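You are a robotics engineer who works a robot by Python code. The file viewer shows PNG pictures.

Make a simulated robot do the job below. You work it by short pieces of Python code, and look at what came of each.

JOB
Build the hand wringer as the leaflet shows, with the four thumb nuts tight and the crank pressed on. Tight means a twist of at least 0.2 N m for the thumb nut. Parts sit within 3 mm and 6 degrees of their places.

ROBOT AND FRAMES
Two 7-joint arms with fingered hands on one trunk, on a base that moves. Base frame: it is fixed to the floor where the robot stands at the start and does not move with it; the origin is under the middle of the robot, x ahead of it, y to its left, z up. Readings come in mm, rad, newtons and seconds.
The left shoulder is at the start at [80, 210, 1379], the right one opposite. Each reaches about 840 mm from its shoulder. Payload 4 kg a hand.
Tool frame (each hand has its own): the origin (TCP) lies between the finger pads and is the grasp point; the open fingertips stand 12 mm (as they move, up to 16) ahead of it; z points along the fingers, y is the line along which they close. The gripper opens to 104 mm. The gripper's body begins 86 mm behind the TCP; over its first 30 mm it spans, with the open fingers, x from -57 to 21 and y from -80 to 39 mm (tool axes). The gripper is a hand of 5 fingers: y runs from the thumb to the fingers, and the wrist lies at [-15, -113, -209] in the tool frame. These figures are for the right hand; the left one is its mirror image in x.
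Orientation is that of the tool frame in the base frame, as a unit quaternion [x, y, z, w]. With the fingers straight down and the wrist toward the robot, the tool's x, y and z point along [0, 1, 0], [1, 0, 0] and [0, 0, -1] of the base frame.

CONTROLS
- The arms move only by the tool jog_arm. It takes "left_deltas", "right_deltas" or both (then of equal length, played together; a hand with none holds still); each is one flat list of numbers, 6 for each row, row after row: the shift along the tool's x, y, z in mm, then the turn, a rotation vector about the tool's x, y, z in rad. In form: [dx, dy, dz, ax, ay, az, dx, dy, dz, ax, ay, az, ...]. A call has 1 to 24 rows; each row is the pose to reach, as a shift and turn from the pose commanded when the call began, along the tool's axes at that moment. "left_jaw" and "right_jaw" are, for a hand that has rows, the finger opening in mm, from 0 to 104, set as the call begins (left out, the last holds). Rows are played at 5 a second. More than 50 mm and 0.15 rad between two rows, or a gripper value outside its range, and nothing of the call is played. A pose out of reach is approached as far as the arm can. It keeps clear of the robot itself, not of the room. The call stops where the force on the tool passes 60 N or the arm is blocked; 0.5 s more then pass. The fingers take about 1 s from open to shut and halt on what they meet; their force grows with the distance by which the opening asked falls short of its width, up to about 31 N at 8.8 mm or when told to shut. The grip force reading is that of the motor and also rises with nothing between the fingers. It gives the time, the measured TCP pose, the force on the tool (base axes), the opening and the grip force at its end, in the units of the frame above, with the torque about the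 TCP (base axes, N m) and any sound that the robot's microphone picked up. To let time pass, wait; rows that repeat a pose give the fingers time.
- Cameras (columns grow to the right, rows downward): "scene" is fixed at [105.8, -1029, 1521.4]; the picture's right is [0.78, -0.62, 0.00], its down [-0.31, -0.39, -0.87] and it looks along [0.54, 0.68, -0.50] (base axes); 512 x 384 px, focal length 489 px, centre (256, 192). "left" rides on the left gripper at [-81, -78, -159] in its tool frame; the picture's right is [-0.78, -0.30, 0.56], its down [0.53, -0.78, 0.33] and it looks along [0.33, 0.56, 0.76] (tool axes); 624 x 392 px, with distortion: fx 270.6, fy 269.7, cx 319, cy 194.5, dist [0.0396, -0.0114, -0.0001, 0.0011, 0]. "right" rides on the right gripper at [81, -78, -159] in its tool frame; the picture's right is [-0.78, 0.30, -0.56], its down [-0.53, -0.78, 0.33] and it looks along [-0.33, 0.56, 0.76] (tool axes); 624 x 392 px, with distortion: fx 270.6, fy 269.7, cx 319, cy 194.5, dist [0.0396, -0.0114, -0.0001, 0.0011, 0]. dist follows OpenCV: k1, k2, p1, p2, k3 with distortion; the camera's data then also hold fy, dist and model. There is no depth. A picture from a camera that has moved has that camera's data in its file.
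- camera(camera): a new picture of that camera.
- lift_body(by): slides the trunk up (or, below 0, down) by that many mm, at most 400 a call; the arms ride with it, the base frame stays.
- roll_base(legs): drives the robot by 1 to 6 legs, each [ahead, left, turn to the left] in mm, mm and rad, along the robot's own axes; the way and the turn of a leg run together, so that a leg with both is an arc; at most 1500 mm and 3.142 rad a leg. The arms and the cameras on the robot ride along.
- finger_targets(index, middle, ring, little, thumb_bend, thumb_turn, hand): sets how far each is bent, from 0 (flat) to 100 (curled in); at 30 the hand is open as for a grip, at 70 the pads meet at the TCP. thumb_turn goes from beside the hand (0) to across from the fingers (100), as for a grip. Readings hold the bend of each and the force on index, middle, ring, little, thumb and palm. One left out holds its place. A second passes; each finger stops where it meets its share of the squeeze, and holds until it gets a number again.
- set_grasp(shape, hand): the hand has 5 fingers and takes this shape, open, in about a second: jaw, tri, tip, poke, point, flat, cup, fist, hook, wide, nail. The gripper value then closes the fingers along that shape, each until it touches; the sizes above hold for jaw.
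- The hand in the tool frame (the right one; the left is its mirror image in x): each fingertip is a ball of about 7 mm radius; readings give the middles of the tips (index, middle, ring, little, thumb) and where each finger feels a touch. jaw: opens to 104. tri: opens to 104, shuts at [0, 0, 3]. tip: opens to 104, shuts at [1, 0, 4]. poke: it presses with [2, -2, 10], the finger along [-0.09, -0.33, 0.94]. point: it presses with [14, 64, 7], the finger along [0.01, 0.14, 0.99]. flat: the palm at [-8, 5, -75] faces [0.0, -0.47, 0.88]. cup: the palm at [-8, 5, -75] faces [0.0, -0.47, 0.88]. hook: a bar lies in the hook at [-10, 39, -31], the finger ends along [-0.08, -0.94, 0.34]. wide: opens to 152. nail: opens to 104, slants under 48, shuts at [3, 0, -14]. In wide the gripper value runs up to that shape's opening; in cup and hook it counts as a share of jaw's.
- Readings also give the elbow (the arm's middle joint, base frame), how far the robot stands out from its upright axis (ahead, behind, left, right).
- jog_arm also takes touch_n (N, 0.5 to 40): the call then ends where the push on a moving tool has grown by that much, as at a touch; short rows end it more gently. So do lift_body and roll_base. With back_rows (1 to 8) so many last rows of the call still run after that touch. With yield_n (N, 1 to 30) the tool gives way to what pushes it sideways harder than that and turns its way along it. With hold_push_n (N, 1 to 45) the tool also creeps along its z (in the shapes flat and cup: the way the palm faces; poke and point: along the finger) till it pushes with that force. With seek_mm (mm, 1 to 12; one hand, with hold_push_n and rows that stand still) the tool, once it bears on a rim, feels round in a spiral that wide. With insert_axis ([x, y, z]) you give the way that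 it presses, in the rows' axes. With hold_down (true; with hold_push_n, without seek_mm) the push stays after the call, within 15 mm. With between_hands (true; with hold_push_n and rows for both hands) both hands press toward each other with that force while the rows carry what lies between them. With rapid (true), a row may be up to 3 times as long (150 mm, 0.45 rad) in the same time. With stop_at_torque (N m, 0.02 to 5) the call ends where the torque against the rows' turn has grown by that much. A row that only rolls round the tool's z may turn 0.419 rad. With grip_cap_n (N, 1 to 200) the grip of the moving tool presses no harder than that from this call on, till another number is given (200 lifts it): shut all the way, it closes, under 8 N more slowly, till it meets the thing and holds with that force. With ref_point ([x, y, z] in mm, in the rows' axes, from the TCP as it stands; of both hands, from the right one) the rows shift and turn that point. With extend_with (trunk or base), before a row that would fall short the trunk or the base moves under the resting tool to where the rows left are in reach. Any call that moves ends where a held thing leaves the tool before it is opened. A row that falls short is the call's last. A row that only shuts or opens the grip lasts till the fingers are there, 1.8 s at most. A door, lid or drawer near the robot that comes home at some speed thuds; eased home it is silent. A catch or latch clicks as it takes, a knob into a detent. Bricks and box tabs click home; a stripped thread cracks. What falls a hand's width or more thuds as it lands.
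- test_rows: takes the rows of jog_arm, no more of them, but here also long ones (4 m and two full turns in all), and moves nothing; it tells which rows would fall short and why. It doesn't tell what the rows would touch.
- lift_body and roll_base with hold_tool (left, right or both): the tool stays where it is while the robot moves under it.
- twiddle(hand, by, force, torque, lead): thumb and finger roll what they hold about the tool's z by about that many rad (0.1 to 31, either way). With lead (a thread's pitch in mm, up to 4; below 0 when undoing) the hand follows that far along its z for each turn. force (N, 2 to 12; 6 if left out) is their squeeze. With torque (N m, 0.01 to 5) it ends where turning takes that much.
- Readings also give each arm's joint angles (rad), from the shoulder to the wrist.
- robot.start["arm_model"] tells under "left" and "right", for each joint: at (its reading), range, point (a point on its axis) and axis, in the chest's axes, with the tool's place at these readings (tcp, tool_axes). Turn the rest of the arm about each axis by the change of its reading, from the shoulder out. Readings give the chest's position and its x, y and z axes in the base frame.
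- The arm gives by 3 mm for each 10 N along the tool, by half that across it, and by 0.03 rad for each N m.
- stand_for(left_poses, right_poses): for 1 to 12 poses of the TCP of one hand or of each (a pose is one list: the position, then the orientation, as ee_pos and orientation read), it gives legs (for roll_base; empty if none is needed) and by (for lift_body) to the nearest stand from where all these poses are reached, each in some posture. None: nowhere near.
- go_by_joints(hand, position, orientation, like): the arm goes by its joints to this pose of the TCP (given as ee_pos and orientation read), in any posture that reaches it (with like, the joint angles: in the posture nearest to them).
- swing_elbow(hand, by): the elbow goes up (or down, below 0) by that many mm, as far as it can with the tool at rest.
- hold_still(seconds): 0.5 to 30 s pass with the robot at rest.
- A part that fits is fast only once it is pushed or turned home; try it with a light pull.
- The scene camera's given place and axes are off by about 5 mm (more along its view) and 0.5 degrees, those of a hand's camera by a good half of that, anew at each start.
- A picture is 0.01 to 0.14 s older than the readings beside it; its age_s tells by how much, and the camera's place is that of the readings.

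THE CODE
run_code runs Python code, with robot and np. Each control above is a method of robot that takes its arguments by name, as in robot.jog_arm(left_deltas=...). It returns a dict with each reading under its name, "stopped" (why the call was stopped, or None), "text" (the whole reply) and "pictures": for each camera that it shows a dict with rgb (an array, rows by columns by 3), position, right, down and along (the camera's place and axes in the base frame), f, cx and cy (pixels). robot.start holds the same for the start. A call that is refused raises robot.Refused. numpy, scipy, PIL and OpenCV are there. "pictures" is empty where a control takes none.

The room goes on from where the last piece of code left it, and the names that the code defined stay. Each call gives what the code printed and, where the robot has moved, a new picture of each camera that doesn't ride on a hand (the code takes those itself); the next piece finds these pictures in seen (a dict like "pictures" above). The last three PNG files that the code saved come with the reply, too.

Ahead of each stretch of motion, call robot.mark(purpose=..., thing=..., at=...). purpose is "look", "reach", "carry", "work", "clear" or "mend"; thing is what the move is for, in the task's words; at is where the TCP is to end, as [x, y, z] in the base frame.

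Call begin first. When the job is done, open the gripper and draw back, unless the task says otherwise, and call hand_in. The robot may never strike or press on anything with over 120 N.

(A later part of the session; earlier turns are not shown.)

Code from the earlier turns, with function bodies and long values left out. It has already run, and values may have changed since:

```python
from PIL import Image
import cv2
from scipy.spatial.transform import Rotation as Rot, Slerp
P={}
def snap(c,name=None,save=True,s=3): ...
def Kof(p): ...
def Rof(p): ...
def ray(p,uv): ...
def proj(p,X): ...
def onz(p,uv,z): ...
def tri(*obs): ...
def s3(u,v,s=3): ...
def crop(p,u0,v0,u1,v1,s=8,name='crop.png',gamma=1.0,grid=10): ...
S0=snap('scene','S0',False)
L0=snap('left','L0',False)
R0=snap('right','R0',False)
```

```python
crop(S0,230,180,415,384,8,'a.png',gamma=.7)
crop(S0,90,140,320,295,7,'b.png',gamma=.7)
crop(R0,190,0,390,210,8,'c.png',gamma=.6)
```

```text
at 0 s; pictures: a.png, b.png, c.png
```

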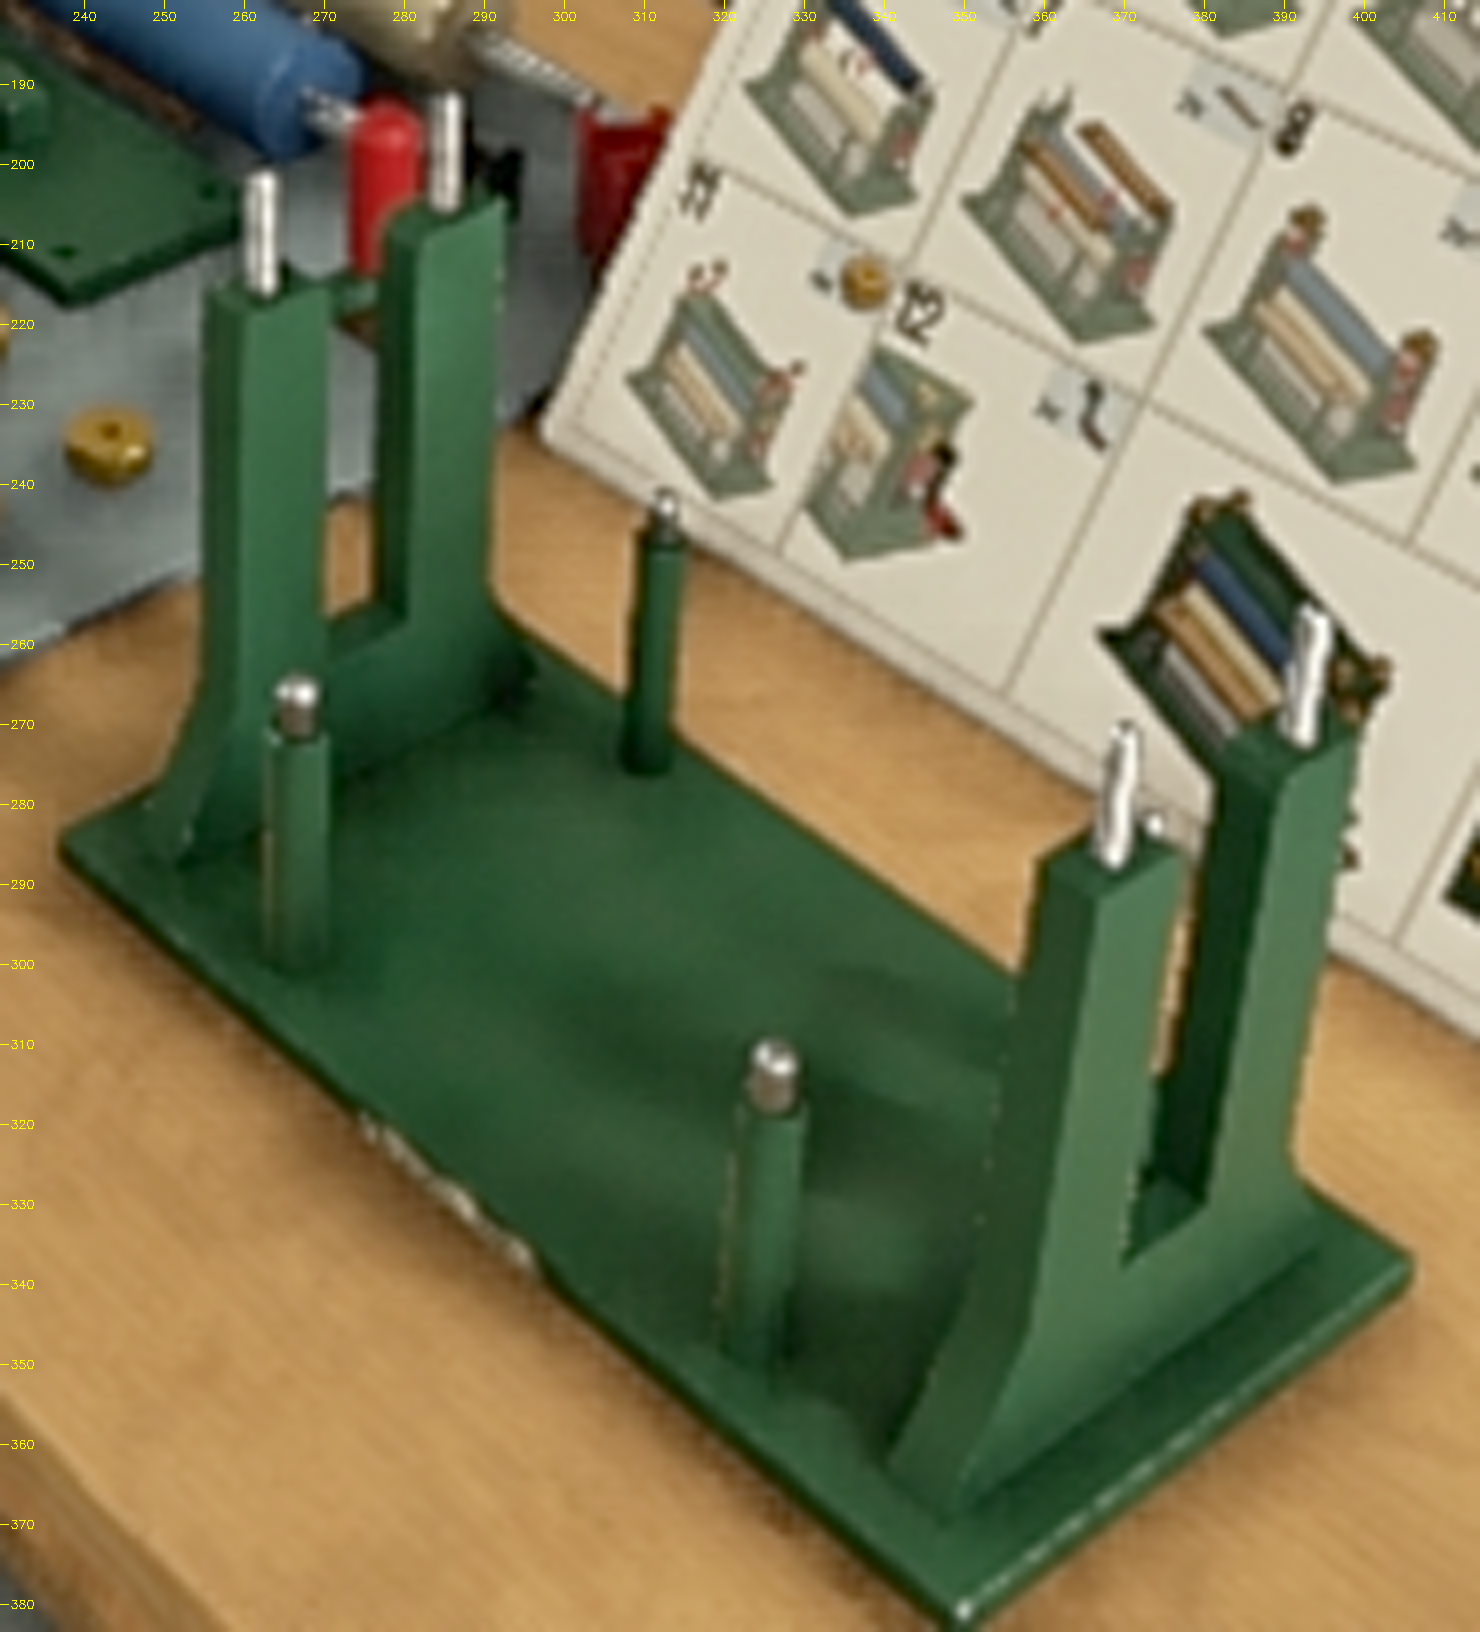

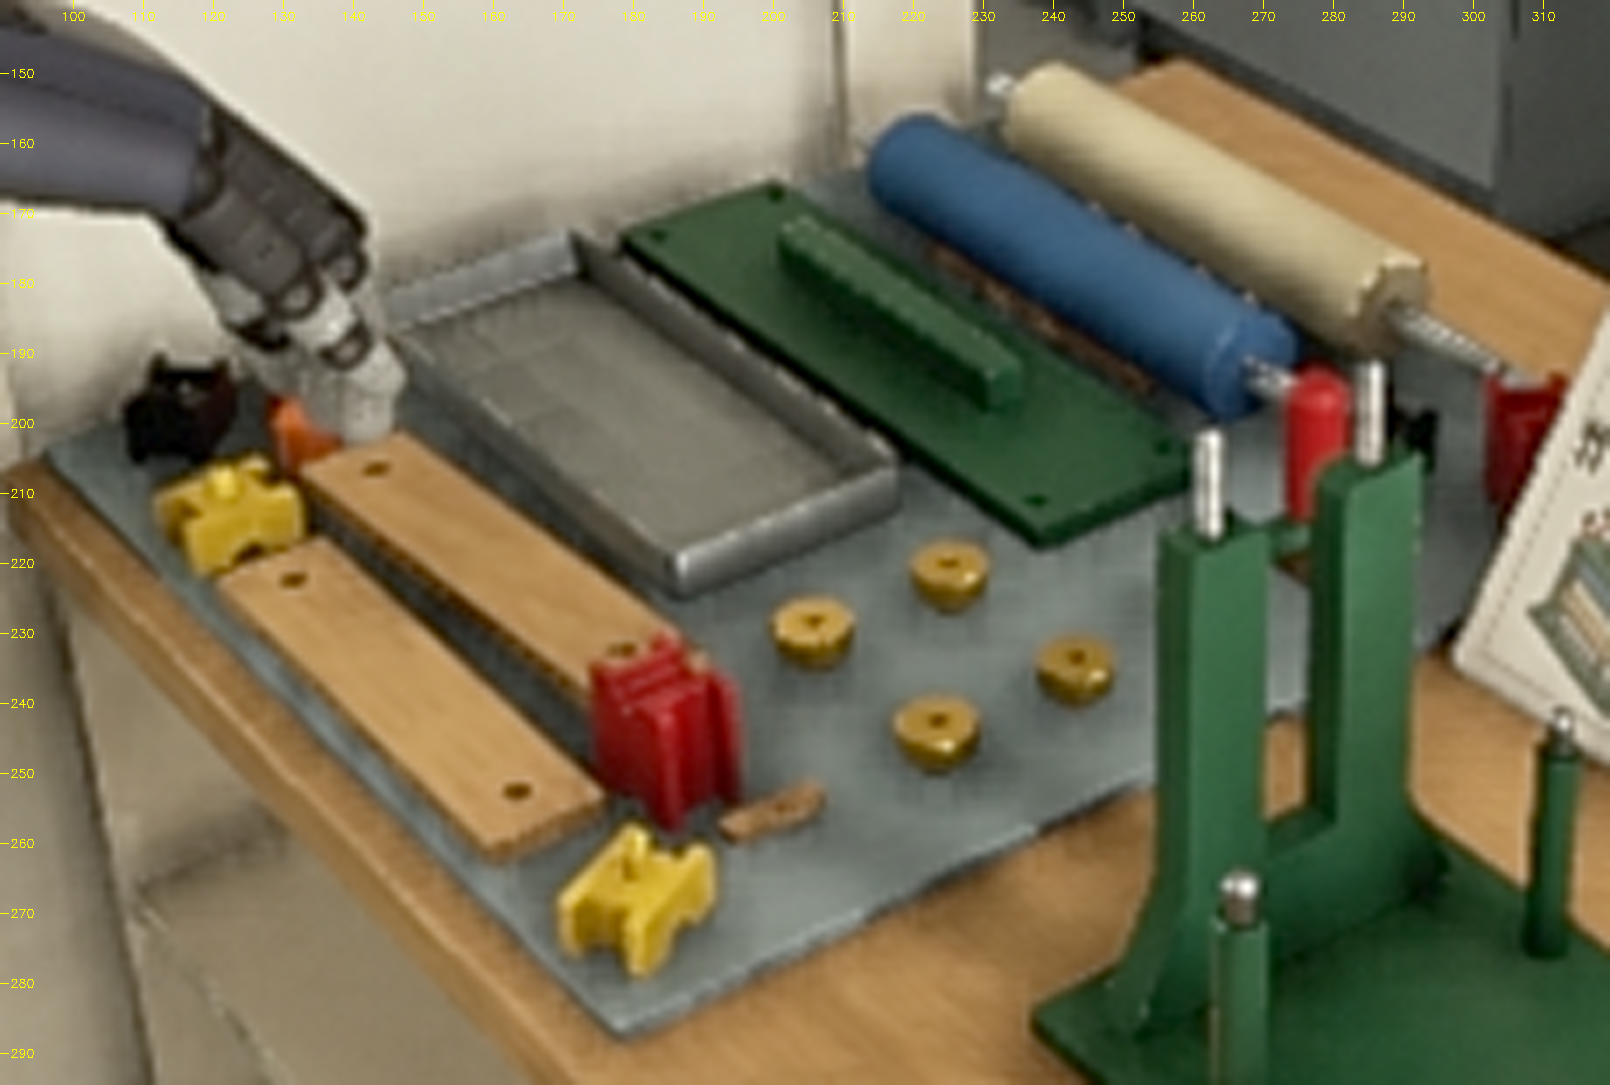

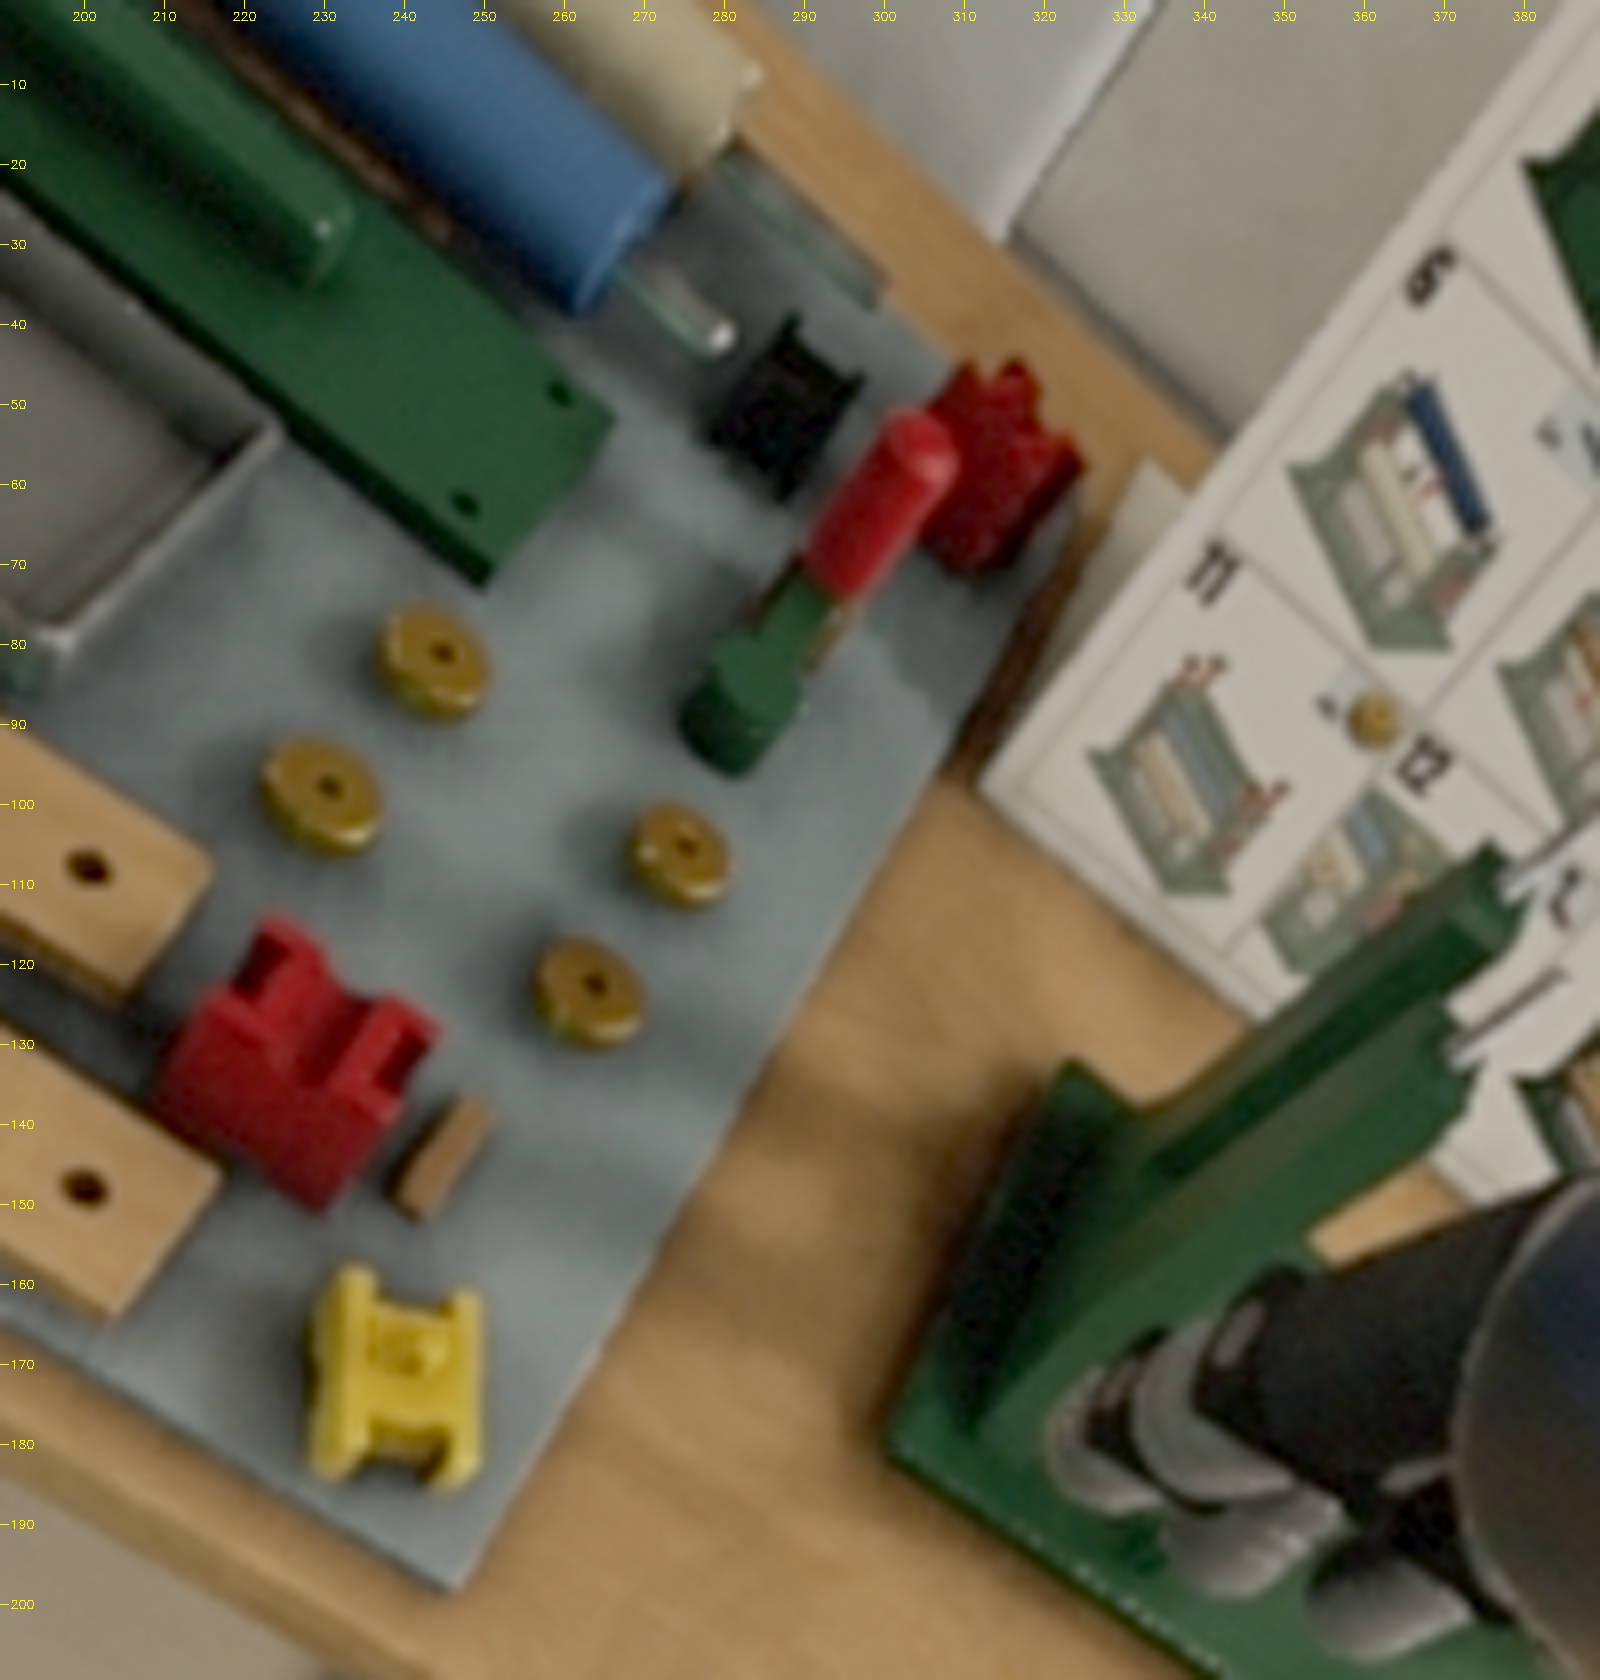

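```python
crop(L0,360,200,510,310,10,'a.png',gamma=.5)
crop(L0,400,0,624,160,7,'b.png',gamma=.55)
crop(R0,0,0,150,110,10,'c.png',gamma=.55)
```

```text
at 0 s; pictures: a.png, b.png, c.png
```

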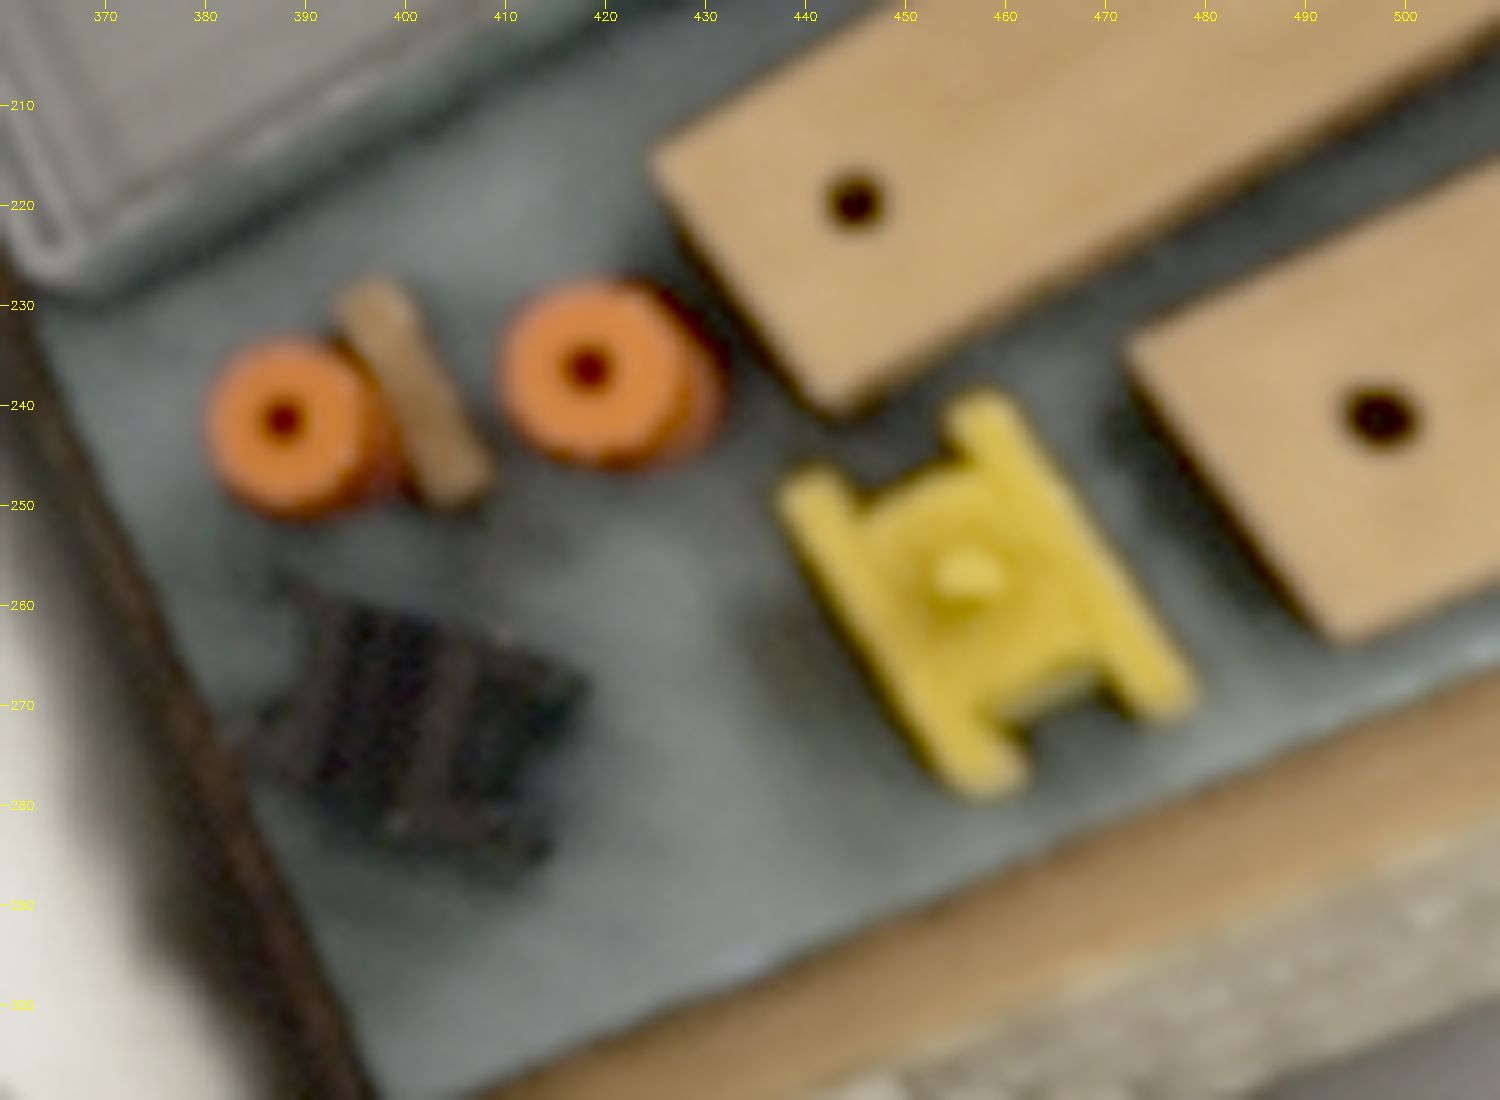

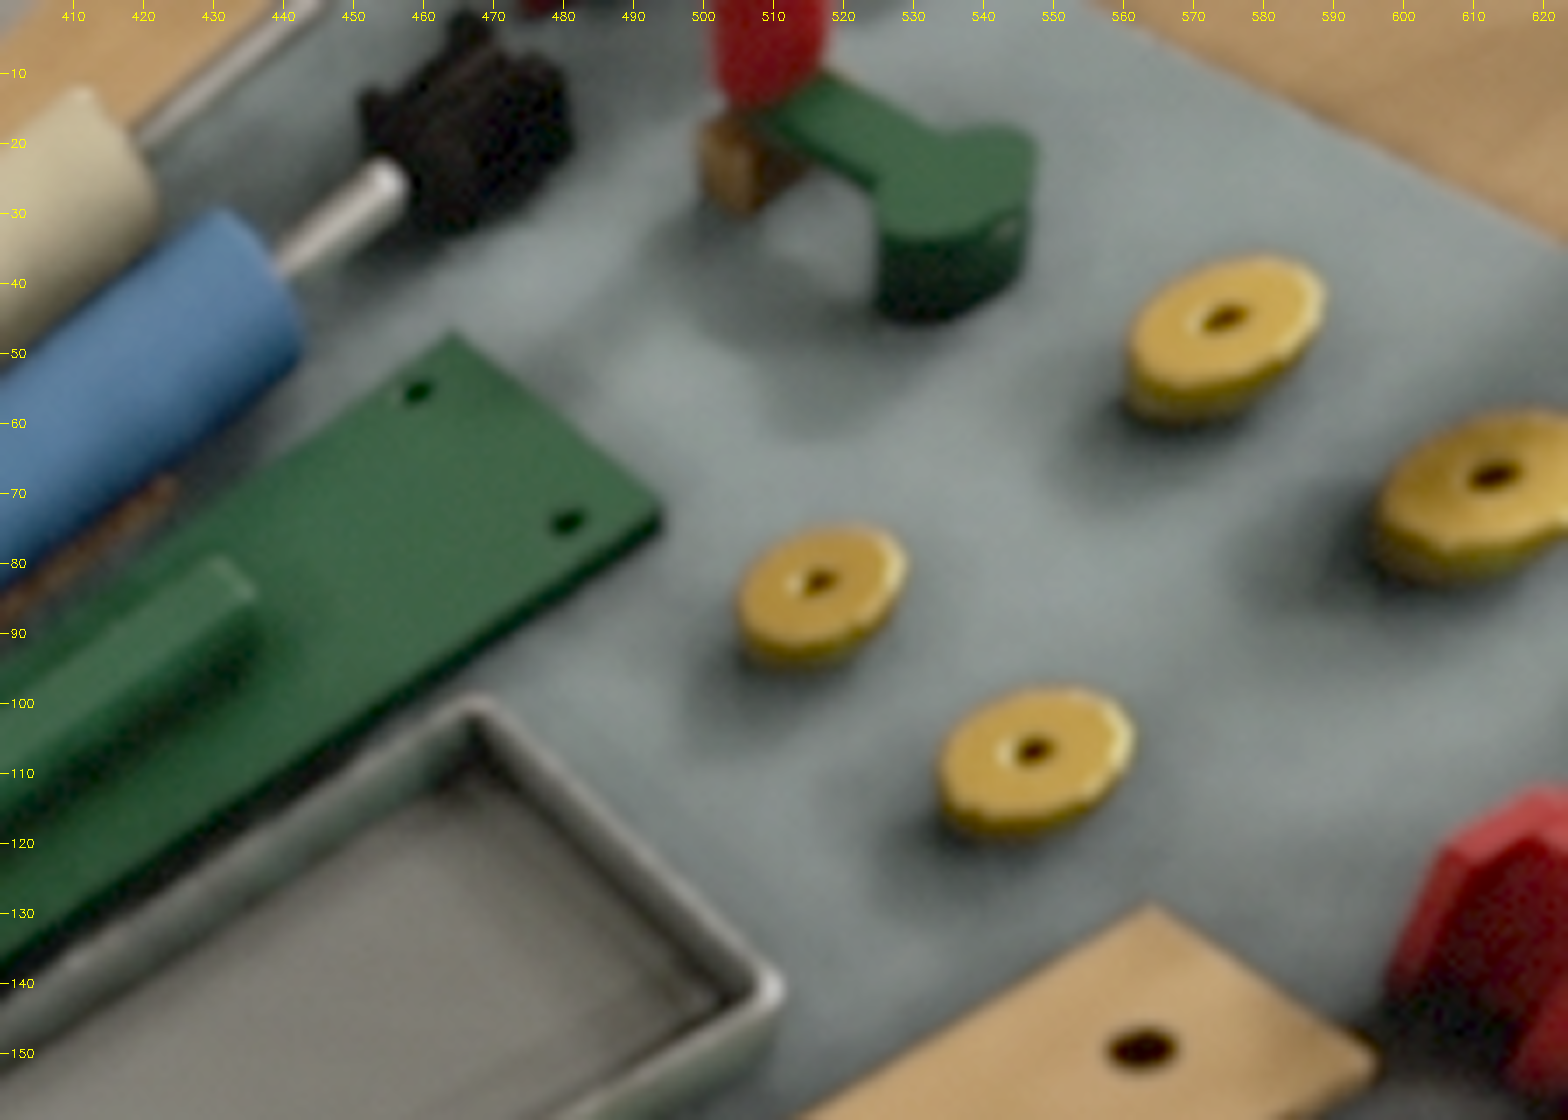

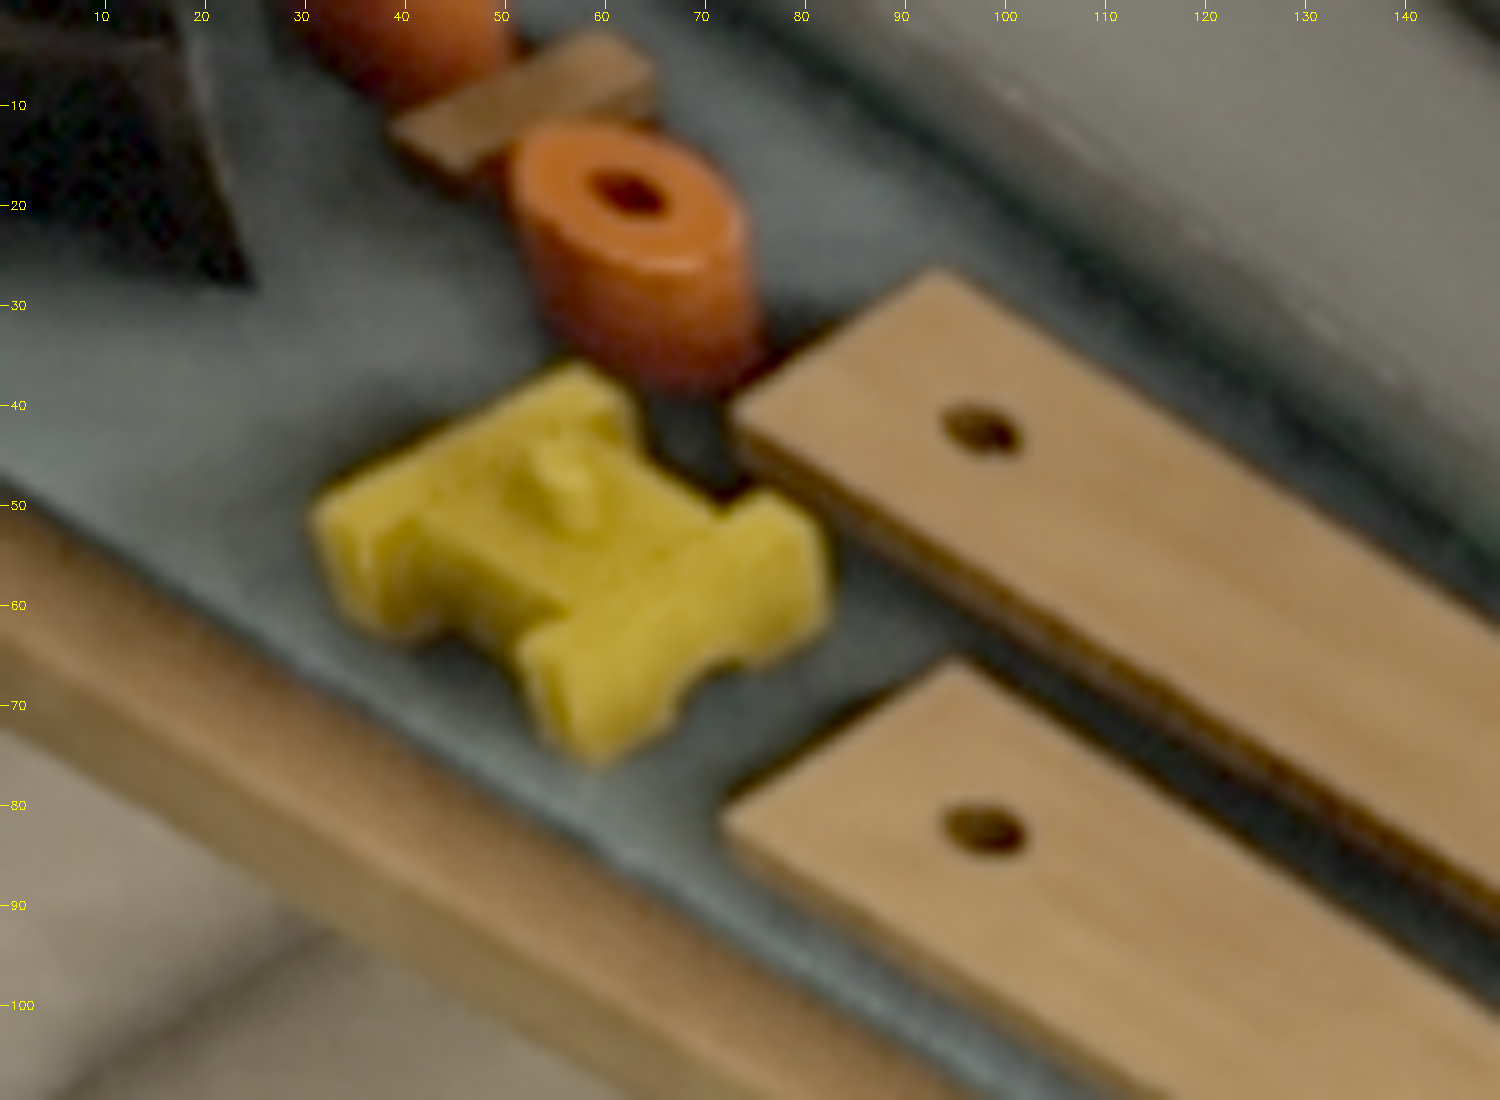

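```python
from scipy.optimize import least_squares
def cp(u0,v0,s): return lambda x,y:(x/s-.5+u0,y/s-.5+v0)
sb=cp(90,140,7); sa=cp(230,180,8); rc=cp(190,0,8); rd=cp(0,0,10); la=cp(360,200,10); lb=cp(400,0,7); f3=cp(0,0,3)
OBS={ 'nut1':{'S0':sb(947,563),'R0':rc(443,653),'L0':lb(820,581)},
'nut2':{'S0':sb(812,621),'R0':rc(329,788),'L0':lb(1035,750)},
'nut3':{'S0':sb(1076,656),'R0':rc(687,846),'L0':lb(1225,317)},
'nut4':{'S0':sb(937,720),'R0':rc(596,984),'L0':lb(1493,474)},
'b1L':{'S0':sb(375,468),'R0':rd(982,430),'L0':la(856,203)},
'b1R':{'S0':sb(622,651),'R0':rc(88,869),'L0':lb(1142,1049)},
'b2L':{'S0':sb(292,579),'R0':rd(985,830),'L0':la(1380,416)},
'b2R':{'S0':sb(517,791),'R0':rc(85,1188)},
'pNR':{'S0':sb(1037,500),'R0':rc(464,505),'L0':lb(567,522)},
'pFR':{'S0':sb(1167,447),'R0':rc(559,392),'L0':lb(417,391)},
'pNL':{'S0':sb(658,236),'L0':f3(1036,505)},
'pFL':{'S0':sb(777,195),'L0':f3(1008,442)},
'tNR':{'S0':sb(680,562),'R0':rc(52,635),'L0':lb(770,990)},
'tFR':{'S0':sb(889,467),'R0':rc(276,428),'L0':lb(475,705)},
'tFL':{'S0':sb(570,235),'L0':f3(1036,548)},
'matR':{'S0':sb(623,1037),'R0':rc(455,1591)},
'matL':{'S0':sb(47,455),'L0':f3(1196,932)},
'or2':{'R0':rd(629,192),'L0':la(589,368)},
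'swI':{'S0':f3(440,226),'L0':f3(604,345)},
'swO':{'S0':f3(444,256),'L0':f3(672,378)},
'baseNL':{'S0':sa(60,845),'R0':rc(888,1440)},
'leafBL':{'S0':sa(540,432),'R0':rc(978,790)},
}
RAW={k:dict(v) for k,v in P.items()}
CAMOF={'S0':'scene','L0':'left','R0':'right'}
CAL={'scene':np.zeros(6),'left':np.zeros(6),'right':np.zeros(6)}
def corr(p,c):
    q=dict(p); R=Rof(p); U,_,Vt=np.linalg.svd(R); R=U@Vt
    q['position']=p['position']+R.T@c[:3]
    R2=Rot.from_rotvec(c[3:]).as_matrix()@R
    q['right'],q['down'],q['along']=R2
    return q
def BA(extra=None,verbose=True):
    names=[n for n in OBS if len(OBS[n])>1]; cams=['scene','left','right']
    X0=np.array([tri(*[(corr(RAW[i],CAL[CAMOF[i]]),uv) for i,uv in OBS[n].items()])[0] for n in names])
    def res(x,rep=False):
        c={k:x[6*i:6*i+6] for i,k in enumerate(cams)}; X=dict(zip(names,x[18:].reshape(-1,3)))
        r=[]
        Q={i:corr(RAW[i],c[CAMOF[i]]) for i in CAMOF}
        for n in names:
            e=[(proj(Q[i],X[n])[0]-uv) for i,uv in OBS[n].items()]
            if rep: print(n,X[n].round(1),{i:tuple(np.round(a,1).tolist()) for i,a in zip(OBS[n],e)})
            r+=list(np.ravel(e)/0.4)
        r+=list(c['scene']/[5,5,10,.009,.009,.009])
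        for k in('left','right'): r+=list(c[k]/[3,3,4,.005,.005,.005])
        if extra: r+=list(extra(X))
        return np.array(r)
    s=least_squares(res,np.r_[np.concatenate([CAL[k] for k in cams]),X0.ravel()],loss='soft_l1',f_scale=2,x_scale='jac')
    for i,k in enumerate(cams): CAL[k]=s.x[6*i:6*i+6]
    if verbose: res(s.x,True); print({k:v.round(4) for k,v in CAL.items()})
    for i in CAMOF: P[i]=corr(RAW[i],CAL[CAMOF[i]])
    return dict(zip(names,s.x[18:].reshape(-1,3)))
def flat(X):
    r=[]
    for g in(['nut1','nut2','nut3','nut4'],['b1L','b1R','b2L','b2R'],['pNR','pFR','pNL','pFL'],['tNR','tFR','tFL'],['matR','matL']):
        z=np.array([X[n][2] for n in g]); r+=list((z-z.mean())/0.5)
    return r
W=BA(flat)
```

```text
nut1 [ 660.8 -239.   879.1] {'S0': (0.2, 0.0), 'R0': (-0.2, -0.1), 'L0': (0.1, -0.0)}
nut2 [ 605.6 -238.6  879.1] {'S0': (0.0, 0.2), 'R0': (0.0, -0.2), 'L0': (0.1, 0.0)}
nut3 [ 660.6 -309.   879. ] {'S0': (-0.0, 0.1), 'R0': (-0.0, -0.1), 'L0': (0.0, -0.0)}
nut4 [ 605.7 -308.6  879.1] {'S0': (0.1, 0.0), 'R0': (-0.1, -0.1), 'L0': (0.1, 0.0)}
b1L [540.  -63.4 877.9] {'S0': (0.3, 0.8), 'R0': (-0.0, 0.3), 'L0': (-0.4, 0.1)}
b1R [ 548.5 -214.4  878.1] {'S0': (0.3, 0.7), 'R0': (0.2, 0.3), 'L0': (-0.3, 0.2)}
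b2L [ 487.7 -100.1  876.3] {'S0': (-0.2, -0.5), 'R0': (-0.1, -1.1), 'L0': (0.7, -0.2)}
b2R [ 485.8 -250.8  876.9] {'S0': (-0.8, -0.5), 'R0': (0.5, -0.0)}
pNR [ 712.1 -221.3  874.2] {'S0': (0.1, 0.2), 'R0': (0.0, -0.2), 'L0': (0.1, 0.0)}
pFR [ 769.3 -221.7  874.1] {'S0': (-0.4, 0.0), 'R0': (0.3, 0.2), 'L0': (-0.2, -0.1)}
pNL [715.   30.9 874.1] {'S0': (0.1, -0.1), 'L0': (0.0, 0.1)}
pFL [771.   29.4 874.2] {'S0': (0.1, 0.0), 'L0': (-0.0, 0.1)}
tNR [ 589.7 -182.1  882.9] {'S0': (-0.4, -0.9), 'R0': (0.5, 0.5), 'L0': (-0.2, 0.1)}
tFR [ 679.6 -182.6  883.1] {'S0': (1.0, -0.2), 'R0': (-0.8, 0.1), 'L0': (0.2, -0.0)}
tFL [681.5  40.  883. ] {'S0': (0.3, -0.3), 'L0': (0.1, 0.2)}
matR [ 461.4 -352.6  858.8] {'S0': (0.0, 0.3), 'R0': (-0.1, -0.1)}
matL [465.1  56.4 858.6] {'S0': (-0.6, -0.2), 'L0': (0.1, -0.3)}
or2 [535.  -23.1 884.4] {'R0': (-0.1, 0.0), 'L0': (0.0, -0.1)}
swI [ 650.2   59.3 1158.2] {'S0': (-0.1, 0.6), 'L0': (-0.1, -0.1)}
swO [ 649.1   55.7 1135.2] {'S0': (-0.0, 0.1), 'L0': (-0.0, -0.0)}
baseNL [ 554.4 -424.9  864.1] {'S0': (0.2, -0.3), 'R0': (-0.2, 0.3)}
leafBL [ 771.6 -369.5  861. ] {'S0': (-0.1, 0.1), 'R0': (0.1, -0.1)}
{'scene': array([ 2.8301, -0.6247,  1.0093,  0.0078, -0.0114, -0.0091]), 'left': array([ 3.9290e-01,  2.2334e+00, -2.3389e+00,  4.0000e-03,  7.0000e-04,
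       -4.4000e-03]), 'right': array([ 2.9780e-01, -1.2063e+00,  1.8092e+00, -4.0000e-04,  1.8000e-03,
        2.0000e-04])}
at 0 s; pictures: none, as the robot has not moved
```

```python
S0,L0,R0=P['S0'],P['L0'],P['R0']
def onplane(p,uv,n,d):
    v=ray(p,uv);n=np.array(n,float);return p['position']+v*(d-n@p['position'])/(n@v)
def ortho(p,z,x0,x1,y0,y1,s=3,name='o.png',gamma=.7,grid=20,pts=None):
    xs=x1-(np.arange(int((x1-x0)*s))+.5)/s; ys=y1-(np.arange(int((y1-y0)*s))+.5)/s
    XX,YY=np.meshgrid(xs,ys,indexing='ij'); X=np.c_[XX.ravel(),YY.ravel(),np.full(XX.size,z)]
    Xc=(X-p['position'])@Rof(p).T; K,d=Kof(p); a=Xc[:,0]/Xc[:,2]; b=Xc[:,1]/Xc[:,2]; r2=a*a+b*b
    k=1+d[0]*r2+d[1]*r2*r2; u=a*k+2*d[2]*a*b+d[3]*(r2+2*a*a); v=b*k+d[2]*(r2+2*b*b)+2*d[3]*a*b
    u=K[0,0]*u+K[0,2]; v=K[1,1]*v+K[1,2]; bad=(Xc[:,2]<=0)|(r2>3.5); u[bad]=-9;v[bad]=-9
    im=cv2.remap((255*(p['rgb']/255.)**gamma).astype(np.uint8),u.reshape(XX.shape).astype('f4'),v.reshape(XX.shape).astype('f4'),cv2.INTER_CUBIC)
    if grid:
        ov=im.copy()
        for x in range(int(np.ceil(x0/grid))*grid,int(x1),grid):
            r=int((x1-x)*s); cv2.line(ov,(0,r),(im.shape[1],r),(0,255,255),1); cv2.putText(im,str(x),(2,r-2),0,.4,(255,255,0),1);cv2.putText(ov,str(x),(2,r-2),0,.4,(255,255,0),1)
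        for y in range(int(np.ceil(y0/grid))*grid,int(y1),grid):
            c=int((y1-y)*s); cv2.line(ov,(c,0),(c,im.shape[0]),(0,255,255),1); cv2.putText(im,str(y),(c+2,12),0,.4,(255,255,0),1);cv2.putText(ov,str(y),(c+2,12),0,.4,(255,255,0),1)
        im=cv2.addWeighted(im,.75,ov,.25,0)
    if pts is not None:
        for q in pts: cv2.drawMarker(im,(int((y1-q[1])*s),int((x1-q[0])*s)),(255,0,255),cv2.MARKER_CROSS,9,1)
    if name: Image.fromarray(im).save(name)
    return im
ortho(L0,878,430,920,-400,90,3,'a.png'); ortho(R0,878,430,920,-500,90,3,'b.png')
for uv in [(640,960),(1190,945),(1420,940),(1452,998),(1000,1176)]: print(uv,onplane(L0,f3(*uv),[0,1,0],68).round())
for n,uv in dict(NL=(60,840),NR=(963,1612),FR=(1412,1265)).items(): print(n,onz(S0,sa(*uv),866).round(1))
for n,a,b in [('postNL',(297,975),(297,685)),('postNR',(752,1358),(775,1055)),('postFL',(645,762),(665,500))]:
    B=onz(S0,sa(*a),866); print(n,B.round(1),onplane(S0,sa(*b),[B[0]-106,B[1]+1029,0],np.array([B[0]-106,B[1]+1029,0])@B).round(1))
print(tri((S0,sa(263,293)),(R0,rc(1455,1058))),tri((S0,sa(446,208)),(R0,rc(1507,888))))
print(tri((S0,sa(260,175)),(R0,rc(1565,975))))
print('leaf TR..', tri((S0,f3(1056,343)),(R0,f3(1186,-5))), tri((S0,f3(1134,431)),(R0,f3(1279,71))),tri((S0,f3(1462,562)),(R0,f3(1476,298))),tri((S0,f3(1402,695)),(R0,f3(1388,386))))
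```

```text
(640, 960) [ 463.   68. 1156.]
(1190, 945) [463.  68. 841.]
(1420, 940) [465.  68.  -7.]
(1452, 998) [398.  68.  25.]
(1000, 1176) [ 408.   68. 1055.]
NL [ 553.2 -425.7  866. ]
NR [ 552.5 -722.6  866. ]
FR [ 697.4 -724.7  866. ]
postNL [ 567.7 -500.1  866. ] [ 567.1 -499.6  954.3]
postNR [ 566.9 -650.9  866. ] [ 566.1 -649.9  953.5]
postFL [ 687.2 -497.5  866. ] [ 687.5 -497.8  949. ]
(array([ 597.9, -450.7, 1024.1]), [array([ 0.1, -0.3]), array([-0.2,  0.3])]) (array([ 654.9, -450.8, 1024.5]), [array([ 0.1, -0.2]), array([-0.1,  0.2])])
(array([ 597.4, -449.7, 1055.4]), [array([ 0. , -0.1]), array([-0.1,  0.1])])
leaf TR.. (array([ 912.3, -377.6, 1097.8]), [array([-1.8, 11. ]), array([  8.2, -14. ])]) (array([ 904.9, -462.8, 1086.1]), [array([ 0. , -0.2]), array([-0.2,  0.2])]) (array([ 908.2, -704.8, 1084.9]), [array([-0. ,  0.1]), array([ 0. , -0.1])]) (array([ 863.9, -709.3, 1011.2]), [array([ 0.1, -0.2]), array([-0.1,  0.2])])
at 0 s; pictures: a.png, b.png
```

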